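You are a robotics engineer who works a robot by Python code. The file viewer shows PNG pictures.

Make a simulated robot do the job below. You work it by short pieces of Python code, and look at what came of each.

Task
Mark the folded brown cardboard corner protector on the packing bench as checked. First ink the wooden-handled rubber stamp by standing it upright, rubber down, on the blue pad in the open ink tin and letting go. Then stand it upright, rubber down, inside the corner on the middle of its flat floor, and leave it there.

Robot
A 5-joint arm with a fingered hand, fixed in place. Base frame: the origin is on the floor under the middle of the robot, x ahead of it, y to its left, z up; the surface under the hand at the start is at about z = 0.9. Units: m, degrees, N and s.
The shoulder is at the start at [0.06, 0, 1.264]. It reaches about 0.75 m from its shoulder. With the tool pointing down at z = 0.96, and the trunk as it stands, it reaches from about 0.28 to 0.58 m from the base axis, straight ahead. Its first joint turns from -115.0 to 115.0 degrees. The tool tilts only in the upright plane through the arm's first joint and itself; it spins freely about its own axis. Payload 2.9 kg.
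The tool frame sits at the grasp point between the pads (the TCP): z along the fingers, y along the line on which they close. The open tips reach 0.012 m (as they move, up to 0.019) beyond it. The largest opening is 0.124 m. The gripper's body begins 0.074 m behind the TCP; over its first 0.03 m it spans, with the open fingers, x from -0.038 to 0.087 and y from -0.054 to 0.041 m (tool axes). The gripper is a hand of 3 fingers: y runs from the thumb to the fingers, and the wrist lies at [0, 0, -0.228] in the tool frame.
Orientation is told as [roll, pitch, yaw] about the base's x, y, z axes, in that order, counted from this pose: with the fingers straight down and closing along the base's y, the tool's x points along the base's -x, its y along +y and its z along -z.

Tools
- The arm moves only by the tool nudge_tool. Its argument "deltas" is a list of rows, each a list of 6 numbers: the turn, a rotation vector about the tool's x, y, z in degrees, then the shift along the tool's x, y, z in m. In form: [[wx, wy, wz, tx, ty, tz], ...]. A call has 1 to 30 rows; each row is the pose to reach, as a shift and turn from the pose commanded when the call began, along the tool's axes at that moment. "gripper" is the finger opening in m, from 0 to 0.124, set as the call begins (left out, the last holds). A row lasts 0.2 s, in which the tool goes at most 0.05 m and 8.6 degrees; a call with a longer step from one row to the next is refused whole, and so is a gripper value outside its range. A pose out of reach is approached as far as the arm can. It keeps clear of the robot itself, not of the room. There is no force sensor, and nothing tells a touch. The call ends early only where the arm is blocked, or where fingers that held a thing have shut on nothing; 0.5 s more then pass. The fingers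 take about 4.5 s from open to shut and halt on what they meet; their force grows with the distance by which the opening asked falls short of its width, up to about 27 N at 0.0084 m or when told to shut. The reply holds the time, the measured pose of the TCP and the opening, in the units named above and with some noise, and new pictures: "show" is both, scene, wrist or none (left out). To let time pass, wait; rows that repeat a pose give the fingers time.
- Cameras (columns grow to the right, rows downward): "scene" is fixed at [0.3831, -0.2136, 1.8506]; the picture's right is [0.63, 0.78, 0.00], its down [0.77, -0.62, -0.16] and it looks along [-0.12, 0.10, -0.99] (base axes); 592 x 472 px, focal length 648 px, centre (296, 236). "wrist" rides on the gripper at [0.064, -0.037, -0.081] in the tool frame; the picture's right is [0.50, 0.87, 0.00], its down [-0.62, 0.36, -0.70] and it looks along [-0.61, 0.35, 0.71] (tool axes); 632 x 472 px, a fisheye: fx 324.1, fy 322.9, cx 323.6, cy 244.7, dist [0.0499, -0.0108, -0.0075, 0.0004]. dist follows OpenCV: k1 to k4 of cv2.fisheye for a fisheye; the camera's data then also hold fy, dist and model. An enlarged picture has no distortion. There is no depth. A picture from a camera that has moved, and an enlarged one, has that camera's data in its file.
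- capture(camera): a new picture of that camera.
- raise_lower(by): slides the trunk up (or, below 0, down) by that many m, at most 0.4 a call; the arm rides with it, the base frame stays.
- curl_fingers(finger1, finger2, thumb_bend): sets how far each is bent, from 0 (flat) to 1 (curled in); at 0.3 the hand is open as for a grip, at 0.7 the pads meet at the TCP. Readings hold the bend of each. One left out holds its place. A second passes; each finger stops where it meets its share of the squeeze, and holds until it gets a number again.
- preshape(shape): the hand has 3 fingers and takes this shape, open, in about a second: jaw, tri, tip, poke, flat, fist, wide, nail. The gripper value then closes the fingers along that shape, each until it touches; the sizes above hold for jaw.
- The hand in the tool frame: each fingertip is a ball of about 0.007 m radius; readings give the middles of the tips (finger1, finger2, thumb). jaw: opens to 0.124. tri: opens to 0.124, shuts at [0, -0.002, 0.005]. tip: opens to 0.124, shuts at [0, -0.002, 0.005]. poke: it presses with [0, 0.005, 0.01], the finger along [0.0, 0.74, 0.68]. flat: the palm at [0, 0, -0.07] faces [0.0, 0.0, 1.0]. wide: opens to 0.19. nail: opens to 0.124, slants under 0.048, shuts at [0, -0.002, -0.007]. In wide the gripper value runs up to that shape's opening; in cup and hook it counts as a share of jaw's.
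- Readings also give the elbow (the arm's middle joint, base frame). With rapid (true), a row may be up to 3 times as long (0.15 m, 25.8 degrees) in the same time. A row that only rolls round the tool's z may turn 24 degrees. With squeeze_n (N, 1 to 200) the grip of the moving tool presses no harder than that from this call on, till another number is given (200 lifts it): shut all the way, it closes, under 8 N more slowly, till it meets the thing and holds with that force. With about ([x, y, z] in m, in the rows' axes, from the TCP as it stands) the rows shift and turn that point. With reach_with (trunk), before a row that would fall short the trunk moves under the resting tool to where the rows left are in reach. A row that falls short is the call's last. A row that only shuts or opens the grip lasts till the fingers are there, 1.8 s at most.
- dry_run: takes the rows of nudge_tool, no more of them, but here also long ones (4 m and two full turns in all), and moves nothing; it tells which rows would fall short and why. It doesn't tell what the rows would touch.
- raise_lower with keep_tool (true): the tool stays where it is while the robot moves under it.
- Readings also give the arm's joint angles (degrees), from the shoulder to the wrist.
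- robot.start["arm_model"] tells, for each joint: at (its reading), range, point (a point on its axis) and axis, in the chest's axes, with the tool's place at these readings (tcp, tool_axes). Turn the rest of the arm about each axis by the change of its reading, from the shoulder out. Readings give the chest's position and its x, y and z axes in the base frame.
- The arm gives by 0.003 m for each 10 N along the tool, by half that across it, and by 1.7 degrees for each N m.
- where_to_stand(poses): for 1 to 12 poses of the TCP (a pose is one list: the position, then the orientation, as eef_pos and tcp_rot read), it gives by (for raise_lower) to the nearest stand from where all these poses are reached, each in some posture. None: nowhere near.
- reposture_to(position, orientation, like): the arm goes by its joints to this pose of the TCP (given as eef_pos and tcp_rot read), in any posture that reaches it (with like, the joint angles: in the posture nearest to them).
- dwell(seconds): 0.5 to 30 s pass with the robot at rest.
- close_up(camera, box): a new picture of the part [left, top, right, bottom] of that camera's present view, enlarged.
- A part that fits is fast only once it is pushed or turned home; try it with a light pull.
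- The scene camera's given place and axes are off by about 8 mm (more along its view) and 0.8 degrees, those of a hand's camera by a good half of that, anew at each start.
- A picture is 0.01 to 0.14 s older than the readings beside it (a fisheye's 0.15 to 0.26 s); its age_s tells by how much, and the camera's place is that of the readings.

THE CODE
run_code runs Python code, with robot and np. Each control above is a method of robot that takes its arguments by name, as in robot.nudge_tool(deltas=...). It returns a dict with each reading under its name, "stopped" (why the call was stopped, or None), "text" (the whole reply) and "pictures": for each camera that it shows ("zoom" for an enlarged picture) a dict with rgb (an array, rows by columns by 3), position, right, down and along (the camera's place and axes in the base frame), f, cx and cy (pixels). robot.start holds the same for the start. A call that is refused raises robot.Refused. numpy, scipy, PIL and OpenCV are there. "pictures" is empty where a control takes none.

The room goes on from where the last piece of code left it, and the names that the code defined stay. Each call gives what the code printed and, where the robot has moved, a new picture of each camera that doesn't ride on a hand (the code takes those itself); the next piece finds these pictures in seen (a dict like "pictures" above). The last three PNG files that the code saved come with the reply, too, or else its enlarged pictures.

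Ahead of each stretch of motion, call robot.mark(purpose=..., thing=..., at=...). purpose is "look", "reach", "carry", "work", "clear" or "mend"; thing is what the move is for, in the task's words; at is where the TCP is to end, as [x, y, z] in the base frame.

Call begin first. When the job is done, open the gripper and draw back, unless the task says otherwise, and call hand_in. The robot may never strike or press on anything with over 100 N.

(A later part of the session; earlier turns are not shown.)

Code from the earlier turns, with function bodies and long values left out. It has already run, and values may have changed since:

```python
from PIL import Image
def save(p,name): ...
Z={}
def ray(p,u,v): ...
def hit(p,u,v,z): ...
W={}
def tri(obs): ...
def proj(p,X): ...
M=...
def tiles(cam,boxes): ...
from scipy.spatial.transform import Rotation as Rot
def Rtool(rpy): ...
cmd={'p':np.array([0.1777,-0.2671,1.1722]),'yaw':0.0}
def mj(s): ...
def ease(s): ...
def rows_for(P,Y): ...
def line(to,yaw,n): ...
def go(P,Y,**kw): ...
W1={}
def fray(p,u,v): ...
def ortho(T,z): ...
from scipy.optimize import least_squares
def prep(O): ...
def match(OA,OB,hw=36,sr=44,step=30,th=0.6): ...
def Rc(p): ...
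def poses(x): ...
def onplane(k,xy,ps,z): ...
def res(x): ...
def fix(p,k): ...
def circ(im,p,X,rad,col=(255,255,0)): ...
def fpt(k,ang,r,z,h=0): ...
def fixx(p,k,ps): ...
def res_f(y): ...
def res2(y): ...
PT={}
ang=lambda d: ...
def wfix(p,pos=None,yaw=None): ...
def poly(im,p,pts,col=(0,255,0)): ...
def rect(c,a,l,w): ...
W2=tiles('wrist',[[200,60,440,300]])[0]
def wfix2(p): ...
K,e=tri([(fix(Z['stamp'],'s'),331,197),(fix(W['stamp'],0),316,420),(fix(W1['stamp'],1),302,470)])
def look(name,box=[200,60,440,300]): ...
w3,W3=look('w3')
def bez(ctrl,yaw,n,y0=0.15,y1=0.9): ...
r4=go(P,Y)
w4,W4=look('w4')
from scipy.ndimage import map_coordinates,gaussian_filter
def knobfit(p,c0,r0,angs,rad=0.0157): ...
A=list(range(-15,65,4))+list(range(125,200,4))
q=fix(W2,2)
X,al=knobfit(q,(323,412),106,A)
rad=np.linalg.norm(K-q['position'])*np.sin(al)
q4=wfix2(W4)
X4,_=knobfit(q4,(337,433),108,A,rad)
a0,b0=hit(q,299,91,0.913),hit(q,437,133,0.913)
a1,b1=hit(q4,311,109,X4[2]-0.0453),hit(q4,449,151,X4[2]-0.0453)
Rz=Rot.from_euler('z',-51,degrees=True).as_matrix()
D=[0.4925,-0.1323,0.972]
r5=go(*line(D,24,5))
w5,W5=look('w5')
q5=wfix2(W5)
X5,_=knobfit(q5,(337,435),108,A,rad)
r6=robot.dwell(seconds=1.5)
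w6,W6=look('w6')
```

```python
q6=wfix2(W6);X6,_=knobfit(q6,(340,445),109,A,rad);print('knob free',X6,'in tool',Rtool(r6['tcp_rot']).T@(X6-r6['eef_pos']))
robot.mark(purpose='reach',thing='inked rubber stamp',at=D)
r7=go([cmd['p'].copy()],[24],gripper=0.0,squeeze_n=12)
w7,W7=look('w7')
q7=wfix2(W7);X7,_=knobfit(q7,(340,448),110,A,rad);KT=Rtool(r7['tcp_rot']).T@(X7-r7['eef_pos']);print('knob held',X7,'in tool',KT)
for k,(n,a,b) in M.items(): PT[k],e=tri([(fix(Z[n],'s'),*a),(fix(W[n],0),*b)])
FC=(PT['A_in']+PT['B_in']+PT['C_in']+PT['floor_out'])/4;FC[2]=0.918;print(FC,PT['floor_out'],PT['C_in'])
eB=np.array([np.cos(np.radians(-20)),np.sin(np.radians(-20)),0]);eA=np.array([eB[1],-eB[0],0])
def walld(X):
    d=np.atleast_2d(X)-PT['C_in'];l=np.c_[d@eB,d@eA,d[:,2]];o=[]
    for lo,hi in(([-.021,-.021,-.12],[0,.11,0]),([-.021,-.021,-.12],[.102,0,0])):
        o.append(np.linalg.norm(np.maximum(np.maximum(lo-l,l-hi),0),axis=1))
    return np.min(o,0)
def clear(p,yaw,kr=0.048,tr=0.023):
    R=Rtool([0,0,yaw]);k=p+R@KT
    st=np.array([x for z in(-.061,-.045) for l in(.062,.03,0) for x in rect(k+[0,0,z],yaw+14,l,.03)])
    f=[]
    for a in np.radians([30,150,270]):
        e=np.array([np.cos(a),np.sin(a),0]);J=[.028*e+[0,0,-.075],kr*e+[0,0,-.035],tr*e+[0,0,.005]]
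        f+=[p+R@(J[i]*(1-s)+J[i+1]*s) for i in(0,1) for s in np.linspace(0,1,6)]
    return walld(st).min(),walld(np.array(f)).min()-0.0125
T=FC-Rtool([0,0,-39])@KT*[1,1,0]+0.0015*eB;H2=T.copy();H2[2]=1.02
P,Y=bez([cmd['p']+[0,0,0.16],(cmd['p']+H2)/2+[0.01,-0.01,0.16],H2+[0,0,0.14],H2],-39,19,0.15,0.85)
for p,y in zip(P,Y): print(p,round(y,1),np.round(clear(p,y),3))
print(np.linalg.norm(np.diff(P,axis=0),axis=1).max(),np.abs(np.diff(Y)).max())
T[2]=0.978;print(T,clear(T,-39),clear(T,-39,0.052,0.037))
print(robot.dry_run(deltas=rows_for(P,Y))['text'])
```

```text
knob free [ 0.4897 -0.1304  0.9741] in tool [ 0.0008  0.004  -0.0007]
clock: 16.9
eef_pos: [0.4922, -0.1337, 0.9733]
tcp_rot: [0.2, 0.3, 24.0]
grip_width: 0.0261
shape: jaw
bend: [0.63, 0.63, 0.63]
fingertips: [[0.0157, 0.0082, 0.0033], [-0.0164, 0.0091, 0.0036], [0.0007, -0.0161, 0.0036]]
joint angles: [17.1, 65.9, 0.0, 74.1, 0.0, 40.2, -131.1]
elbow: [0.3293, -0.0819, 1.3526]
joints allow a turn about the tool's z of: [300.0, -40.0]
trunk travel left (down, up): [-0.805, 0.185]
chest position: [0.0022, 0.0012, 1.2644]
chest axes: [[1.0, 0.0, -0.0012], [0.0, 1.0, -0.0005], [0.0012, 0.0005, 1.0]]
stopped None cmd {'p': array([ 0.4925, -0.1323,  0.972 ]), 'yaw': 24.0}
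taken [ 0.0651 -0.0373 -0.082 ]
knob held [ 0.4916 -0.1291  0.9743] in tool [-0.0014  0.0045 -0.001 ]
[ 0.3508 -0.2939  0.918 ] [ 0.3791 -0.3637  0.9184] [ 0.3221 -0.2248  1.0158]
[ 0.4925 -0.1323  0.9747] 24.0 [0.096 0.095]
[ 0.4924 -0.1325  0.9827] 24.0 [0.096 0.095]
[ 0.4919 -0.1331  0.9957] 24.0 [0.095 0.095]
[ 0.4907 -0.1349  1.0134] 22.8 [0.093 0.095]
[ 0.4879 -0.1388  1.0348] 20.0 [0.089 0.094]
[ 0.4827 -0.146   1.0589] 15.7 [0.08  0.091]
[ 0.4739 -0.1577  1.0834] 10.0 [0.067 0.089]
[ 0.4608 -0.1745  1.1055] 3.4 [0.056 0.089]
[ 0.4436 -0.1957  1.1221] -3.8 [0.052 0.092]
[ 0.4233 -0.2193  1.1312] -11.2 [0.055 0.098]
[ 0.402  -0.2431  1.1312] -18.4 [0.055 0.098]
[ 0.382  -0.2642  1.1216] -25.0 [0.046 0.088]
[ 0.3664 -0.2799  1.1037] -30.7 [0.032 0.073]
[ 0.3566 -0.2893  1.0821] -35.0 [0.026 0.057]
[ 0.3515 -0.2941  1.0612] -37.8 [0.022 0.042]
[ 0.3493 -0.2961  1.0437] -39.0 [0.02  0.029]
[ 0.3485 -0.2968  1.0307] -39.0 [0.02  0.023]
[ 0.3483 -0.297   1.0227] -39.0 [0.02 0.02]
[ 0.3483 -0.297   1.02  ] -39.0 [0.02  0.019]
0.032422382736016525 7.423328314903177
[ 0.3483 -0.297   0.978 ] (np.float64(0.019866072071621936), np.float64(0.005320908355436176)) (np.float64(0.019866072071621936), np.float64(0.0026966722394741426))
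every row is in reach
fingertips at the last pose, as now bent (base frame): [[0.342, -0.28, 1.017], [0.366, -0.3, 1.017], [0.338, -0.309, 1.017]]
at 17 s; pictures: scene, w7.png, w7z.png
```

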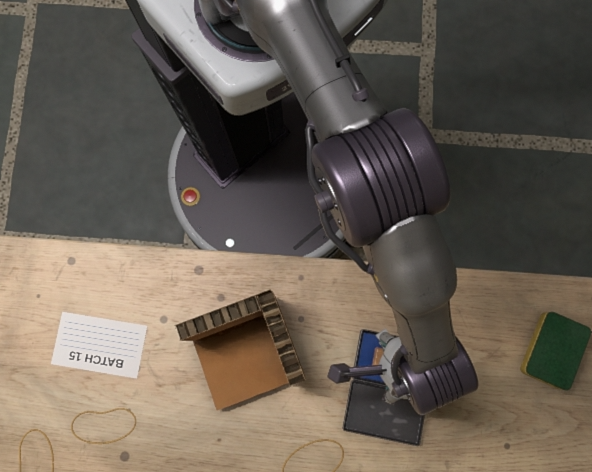

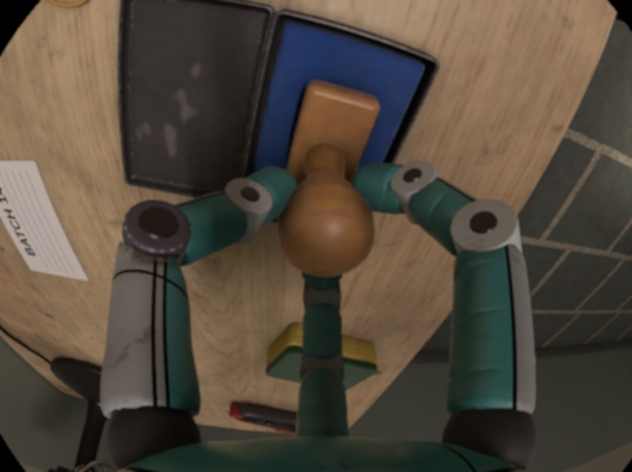

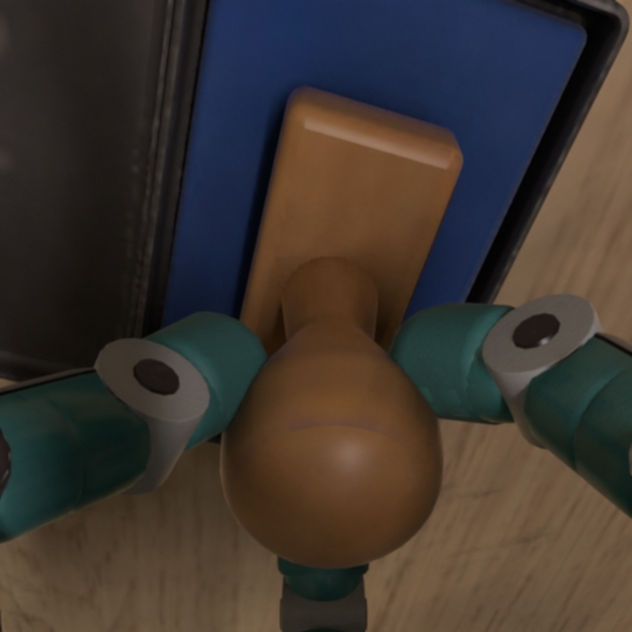

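```python
H2=H2+0.001*eB
P,Y=bez([cmd['p']+[0,0,0.15],(cmd['p']+H2)/2+[0.01,-0.01,0.14],H2+[0,0,0.14],H2],-39,18,0.15,0.87)
print(np.min([clear(p,y) for p,y in zip(P,Y)],0))
robot.mark(purpose='carry',thing='inked rubber stamp to the middle of the corner protector floor',at=[float(H2[0]),float(H2[1]),0.979])
r8=go(P,Y)
w8,W8=look('w8')
W8b=tiles('wrist',[[150,0,500,290]])[0]
im=W8b['rgb'].copy();Q=wfix2(W8b);poly(im,Q,rect(FC,-20,0.1015,0.11));Image.fromarray(im).save('w8b.png')
S8=tiles('scene',[[150,260,330,430]])[0];save(S8,'s8.png')
```

```text
[0.0209 0.0199]
clock: 21.7
eef_pos: [0.3498, -0.2979, 1.0195]
tcp_rot: [0.0, 0.3, -39.2]
grip_width: 0.0211
shape: jaw
bend: [0.68, 0.68, 0.64]
fingertips: [[0.0101, 0.0063, 0.0011], [-0.0096, 0.0062, 0.0029], [-0.0001, -0.0121, 0.0031]]
joint angles: [45.8, 53.5, 0.0, 90.4, 0.0, 36.3, -96.6]
elbow: [0.2375, -0.1824, 1.4116]
joints allow a turn about the tool's z of: [260.0, -70.0]
trunk travel left (down, up): [-0.805, 0.185]
chest position: [0.0009, 0.0009, 1.2639]
chest axes: [[1.0, 0.0, -0.0005], [0.0, 1.0, 0.0003], [0.0005, -0.0003, 1.0]]
stopped None cmd {'p': array([ 0.3492, -0.2974,  1.02  ]), 'yaw': -39.0}
taken [ 0.0638 -0.0372 -0.08  ]
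at 22 s; pictures: scene, w8z.png, w8b.png, s8.png
```

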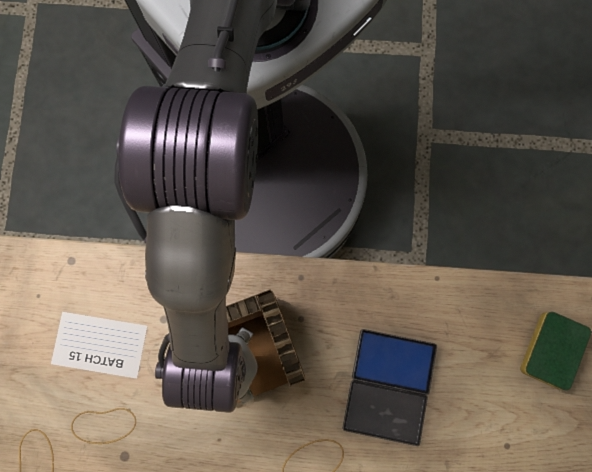

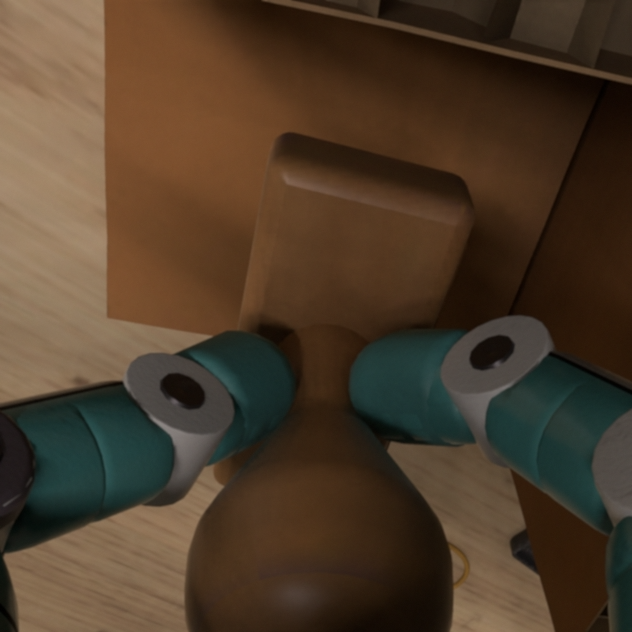

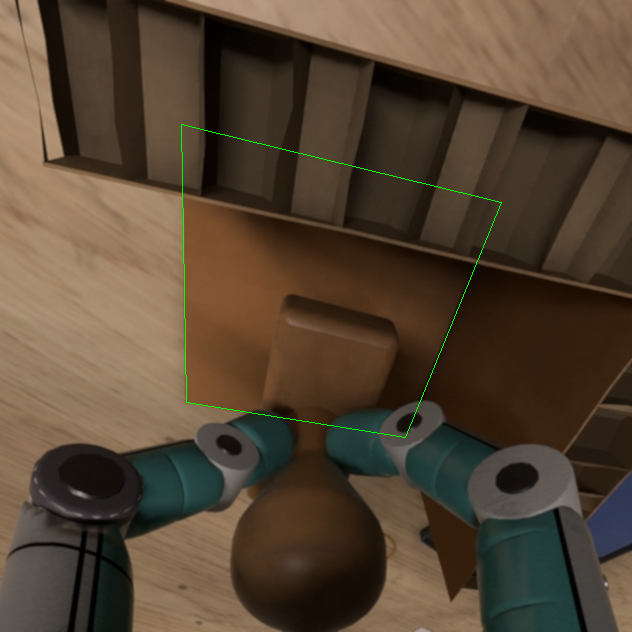

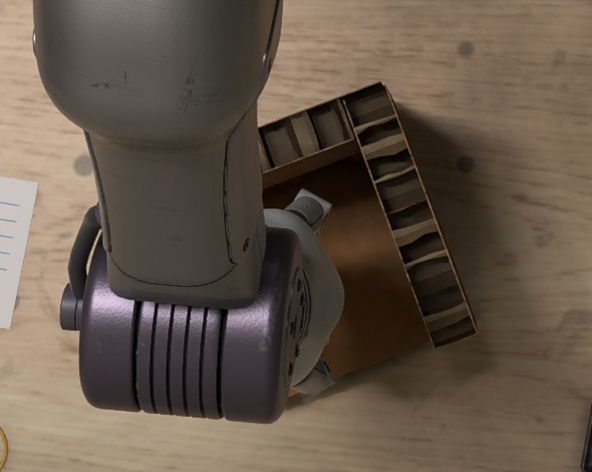

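```python
W8c=tiles('wrist',[[200,85,450,345]])[0];save(W8c,'w8c.png')
W8d=tiles('wrist',[[265,90,395,190]])[0];save(W8d,'w8d.png')
save(w8,'w8.png')
print(W8c['position'],W8['position'])
```

```text
[ 0.2763 -0.2861  1.1   ] [ 0.2763 -0.2861  1.1   ]
at 22 s; pictures: w8c.png, w8d.png, w8.png
```

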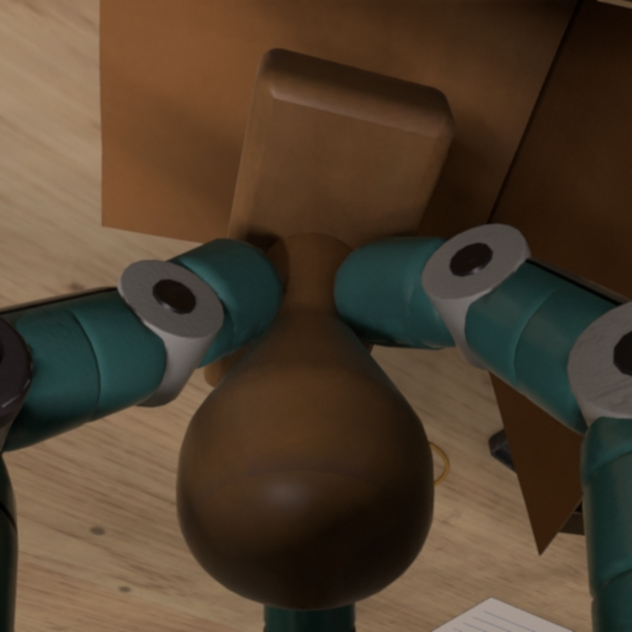

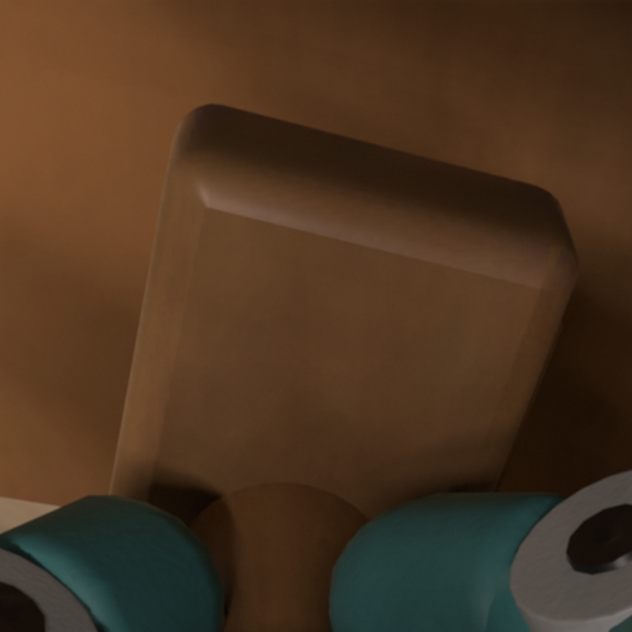

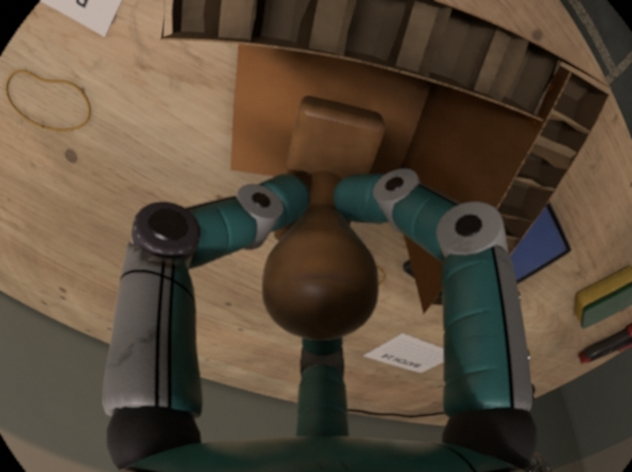

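```python
q8=wfix2(W8c);q8d=wfix2(W8d)
X8,_=knobfit(q8,(305,483),127,list(range(-20,68,3))+list(range(112,200,3)),rad)
R8=Rtool(r8['tcp_rot']);print('knob',X8,'in tool',R8.T@(X8-r8['eef_pos']))
q1=fix(W1['stamp'],1)
ma,mb=hit(q1,276,107,0.9138)-K,hit(q1,446,163,0.9138)-K
Rs=Rot.from_euler('z',13,degrees=True).as_matrix();ma,mb=Rs@ma,Rs@mb;print(ma,mb)
def rp(x):
    R=Rot.from_euler('xyz',x[3:],degrees=True).as_matrix();c=X8+x[:3]
    return np.r_[(proj(q8d,c+R@ma)-[206,208])/3,(proj(q8d,c+R@mb)-[541,289])/3,x[:3]/0.0006]
s=least_squares(rp,[0,0,0,0,0,-25],x_scale=[.001]*3+[1]*3);print(s.x,s.fun)
Rst=Rot.from_euler('xyz',s.x[3:],degrees=True).as_matrix();c=X8+s.x[:3]
im=W8c['rgb'].copy();circ(im,q8,c,rad)
for z,l,w in((-0.0445,0.059,0.0225),(-0.048,0.065,0.029),(-0.061,0.062,0.027)): poly(im,q8,[c+Rst@x for x in rect([0,0,z],0,l,w)])
poly(im,q8,[c+Rst@np.array([0.009*np.cos(t),0.009*np.sin(t),-0.0445]) for t in np.linspace(0,6.28,40)],(0,255,255))
im1=W1['stamp']['rgb'].copy()
for z,l,w in((-0.0445,0.059,0.0225),(-0.048,0.065,0.029),(-0.061,0.062,0.027)): poly(im1,q1,[K+Rs.T@x for x in rect([0,0,z],0,l,w)])
poly(im1,q1,[K+np.array([0.009*np.cos(t),0.009*np.sin(t),-0.0445]) for t in np.linspace(0,6.28,40)],(0,255,255))
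Image.fromarray(np.hstack([im,im1])).save('fit.png')
bot=np.array([c+Rst@x for x in rect([0,0,-0.061],0,0.062,0.027)]);print(bot,bot.mean(0),FC)
q=wfix2(w8)
for (u,v),a,s_ in(((165,225),270,1),((469,224),30,-1),((506,228),30,-1),((530,218),30,-1),((566,222),30,-1),((488,221),30,-1)):
    a=np.radians(a);e=np.array([np.cos(a),np.sin(a),0]);t=np.array([-np.sin(a),np.cos(a),0])
    cc=R8.T@(q['position']-r8['eef_pos']);d=R8.T@fray(q,u,v);X=cc+d*(s_*0.008-cc@t)/(d@t);print(u,X@e,X[2])
s8=fix(S8,'s')
for u,v in((304,188),(334,204)):
    X=hit(s8,u,v,1.0195+0.035);print(X,(X-PT['C_in'])@eB,(X-PT['C_in'])@eA,np.linalg.norm((X-r8['eef_pos'])[:2]))
```

```text
knob [ 0.3494 -0.2979  1.0454] in tool [ 0.0004 -0.0003 -0.0259]
[-0.0277 -0.0118 -0.0445] [-0.0278  0.0122 -0.0445]
[  0.      -0.       0.0001   1.1921  -0.6621 -22.7105] [ 0.1216  0.0261 -0.1084 -0.0663  0.045  -0.0585  0.1045]
[[ 0.3168 -0.2975  0.9838]
 [ 0.3272 -0.2726  0.9844]
 [ 0.3844 -0.2966  0.9851]
 [ 0.374  -0.3215  0.9846]] [ 0.3506 -0.297   0.9845] [ 0.3508 -0.2939  0.918 ]
165 0.041853592418874985 -0.032457992142504534
469 0.04065425258882309 -0.03172475869479621
506 0.047153724796430645 -0.03650279316325785
530 0.05257790912466333 -0.036450451776887556
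566 0.05849730631188778 -0.040854885204758835
488 0.044553841401514555 -0.03293634736285368
[ 0.3267 -0.2554  1.0545] 0.01474053458802804 0.027156116194119805 0.048402758086893885
[ 0.3405 -0.2499  1.0545] 0.025899300302597184 0.017269153125900997 0.048874391973108465
at 22 s; pictures: fit.png
```

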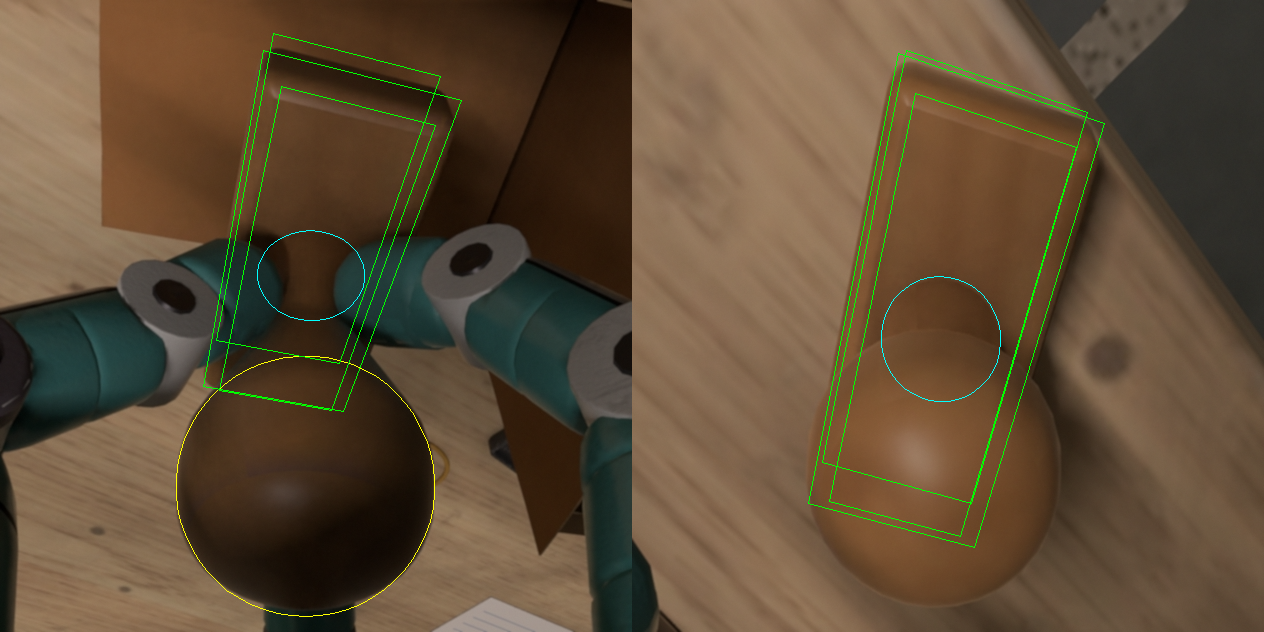

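```python
E=[0.3499,-0.2945,0.953]
robot.mark(purpose='carry',thing='inked rubber stamp onto the middle of the corner protector floor',at=E)
r9=go(*line(E,-38,9))
w9,W9=look('w9',[200,85,450,345])
W9d=tiles('wrist',[[265,90,395,190]])[0]
S9=tiles('scene',[[150,260,330,430]])[0];save(S9,'s9.png')
q9=wfix2(W9);X9,_=knobfit(q9,(305,485),127,list(range(-20,68,3))+list(range(112,200,3)),rad);print(X9,Rtool(r9['tcp_rot']).T@(X9-r9['eef_pos']))
```

```text
clock: 24.0
eef_pos: [0.3486, -0.2937, 0.9546]
tcp_rot: [0.1, 0.0, -38.2]
grip_width: 0.0211
shape: jaw
bend: [0.68, 0.68, 0.64]
fingertips: [[0.0101, 0.0063, 0.0011], [-0.0096, 0.0062, 0.0029], [-0.0001, -0.0121, 0.0031]]
joint angles: [45.6, 63.1, 0.0, 89.0, 0.0, 27.8, -97.4]
elbow: [0.254, -0.1963, 1.3675]
joints allow a turn about the tool's z of: [270.0, -70.0]
trunk travel left (down, up): [-0.805, 0.185]
chest position: [0.0008, 0.0009, 1.2639]
chest axes: [[1.0, 0.0, -0.0005], [0.0, 1.0, 0.0003], [0.0005, -0.0003, 1.0]]
stopped None cmd {'p': array([ 0.3499, -0.2945,  0.953 ]), 'yaw': -38.0}
taken [ 0.0657 -0.0367 -0.0824]
[ 0.3497 -0.2936  0.9812] [-0.0008  0.0008 -0.0266]
at 24 s; pictures: scene, w9.png, w9z.png, s9.png
```

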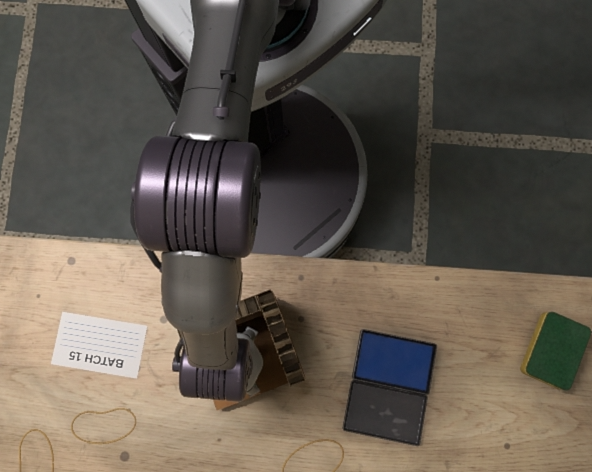

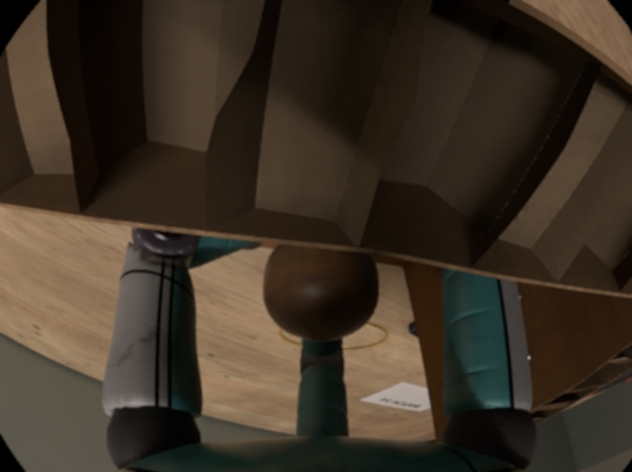

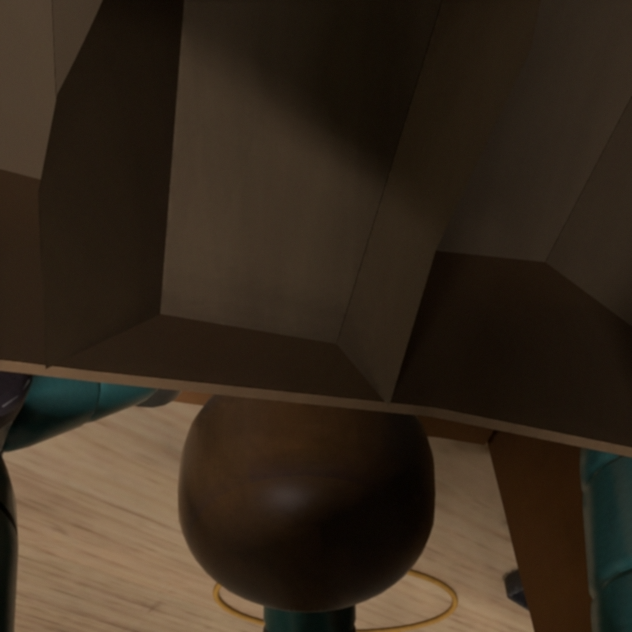

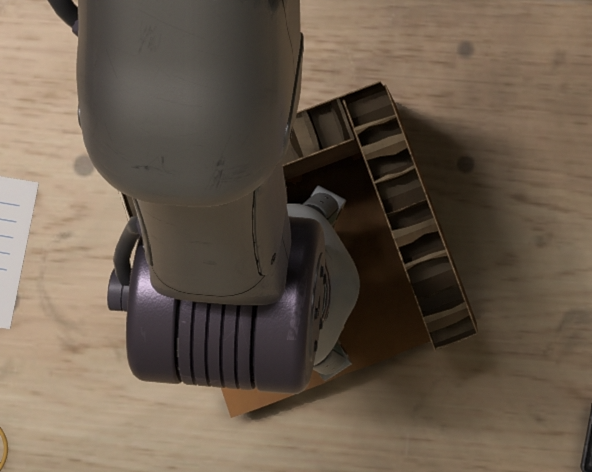

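```python
robot.mark(purpose='clear',thing='rubber stamp standing in the corner protector',at=E)
r10=go([cmd['p'].copy()],[-38],gripper=0.05)
w10,W10=look('w10',[200,85,450,345])
S10=tiles('scene',[[150,260,330,430]])[0];save(S10,'s10.png')
q10=wfix2(W10);X10,_=knobfit(q10,(305,483),127,list(range(-20,68,3))+list(range(112,200,3)),rad);print(X10,Rtool(r10['tcp_rot']).T@(X10-r10['eef_pos']))
```

```text
clock: 25.2
eef_pos: [0.3489, -0.2936, 0.9541]
tcp_rot: [0.1, -0.1, -38.2]
grip_width: 0.0498
shape: jaw
bend: [0.54, 0.55, 0.54]
fingertips: [[0.0262, 0.0157, 0.0049], [-0.0265, 0.0152, 0.004], [0.0004, -0.0314, 0.0055]]
joint angles: [45.5, 63.2, 0.0, 89.0, 0.0, 27.8, -97.4]
elbow: [0.254, -0.1963, 1.3675]
joints allow a turn about the tool's z of: [270.0, -70.0]
trunk travel left (down, up): [-0.805, 0.185]
chest position: [0.0008, 0.0009, 1.2639]
chest axes: [[1.0, 0.0, -0.0005], [0.0, 1.0, 0.0003], [0.0005, -0.0003, 1.0]]
stopped None cmd {'p': array([ 0.3499, -0.2945,  0.953 ]), 'yaw': -38.0}
taken [ 0.064  -0.0382 -0.0818]
[ 0.3501 -0.2954  0.9805] [-0.0021 -0.0006 -0.0264]
at 25 s; pictures: scene, w10.png, w10z.png, s10.png
```

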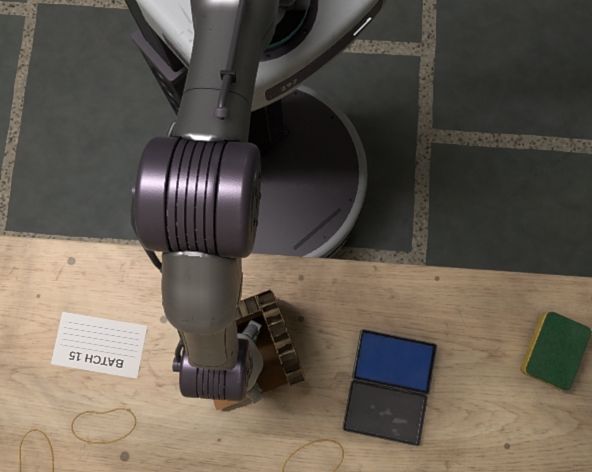

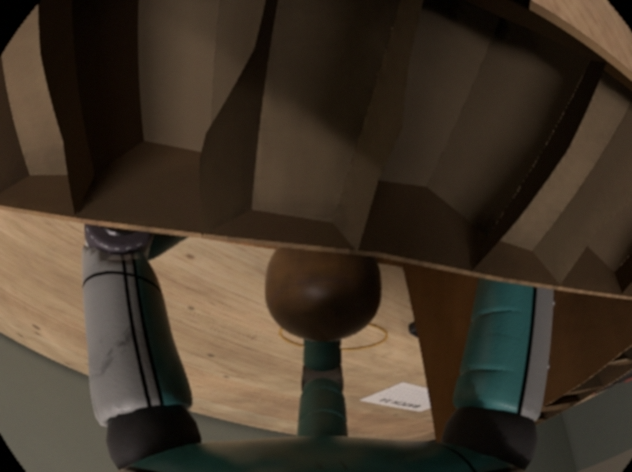

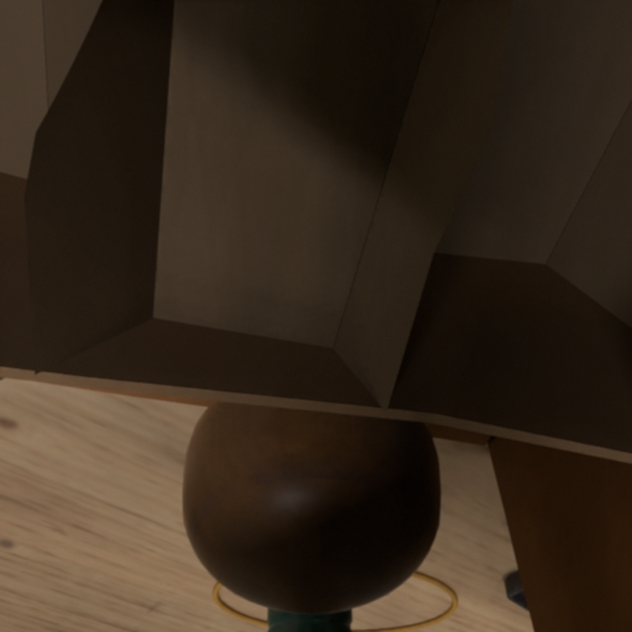

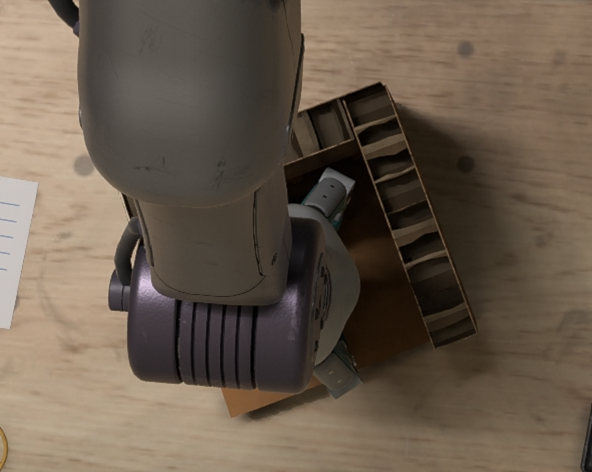

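```python
U=[0.3505,-0.2948,1.14]
robot.mark(purpose='clear',thing='rubber stamp standing in the corner protector',at=U)
r11=go(*line(U,-38,11))
w11=robot.capture(camera='wrist')['pictures']['wrist'];save(w11,'w11.png')
W11=tiles('wrist',[[235,10,410,170]])[0]
q=wfix2(W11);im=W11['rgb'].copy();poly(im,q,rect(FC,-20,0.1015,0.11));circ(im,q,FC+[0,0,0.061],rad);poly(im,q,rect(FC+[0,0,0.013],-22,0.063,0.03),(0,255,255))
Image.fromarray(np.hstack([W11['rgb'],im])).save('w11z.png')
S11=tiles('scene',[[150,260,460,460]])[0];save(S11,'s11.png')
```

```text
clock: 27.8
eef_pos: [0.3495, -0.2953, 1.1422]
tcp_rot: [0.1, -0.1, -38.2]
grip_width: 0.0499
shape: jaw
bend: [0.54, 0.55, 0.54]
fingertips: [[0.0262, 0.0157, 0.0049], [-0.0265, 0.0152, 0.004], [0.0003, -0.0317, 0.0046]]
joint angles: [45.6, 38.4, 0.0, 86.8, 0.0, 54.6, -97.4]
elbow: [0.2021, -0.1482, 1.4735]
joints allow a turn about the tool's z of: [270.0, -70.0]
trunk travel left (down, up): [-0.805, 0.185]
chest position: [0.0007, 0.0011, 1.2639]
chest axes: [[1.0, 0.0, -0.0004], [0.0, 1.0, 0.0002], [0.0004, -0.0002, 1.0]]
stopped None cmd {'p': array([ 0.3505, -0.2948,  1.14  ]), 'yaw': -38.0}
at 28 s; pictures: scene, w11.png, w11z.png, s11.png
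```

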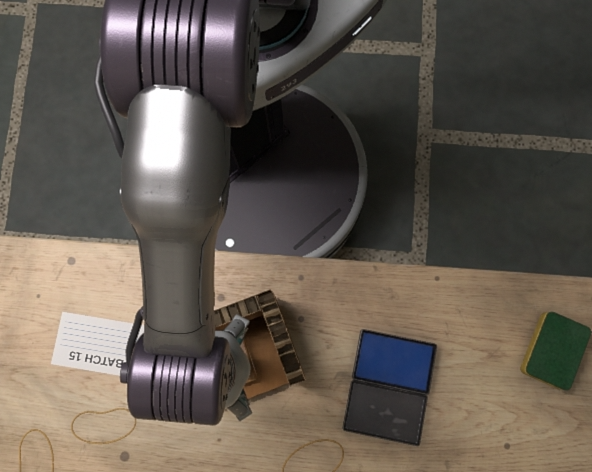

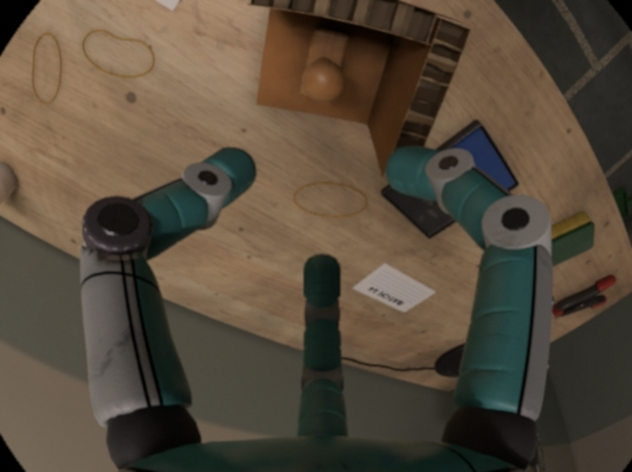

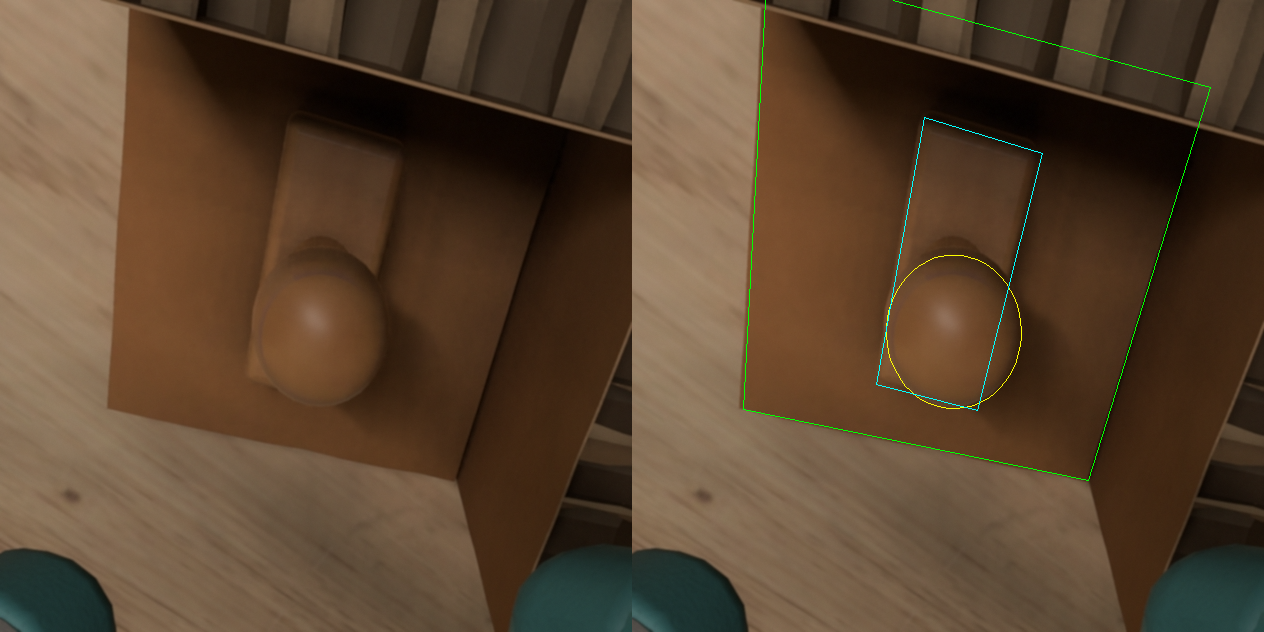

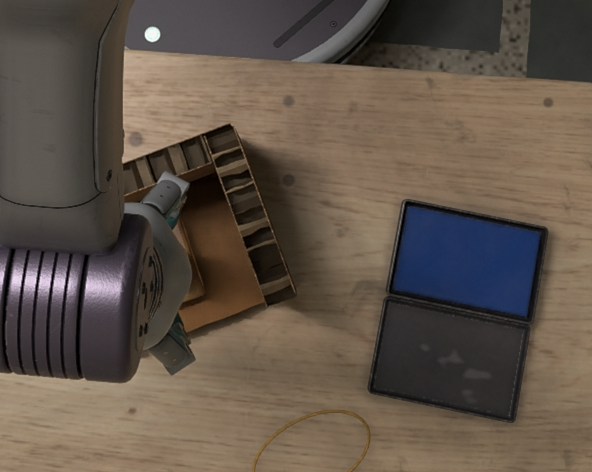

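Request:
hand_in()

```text
Handed in.
```

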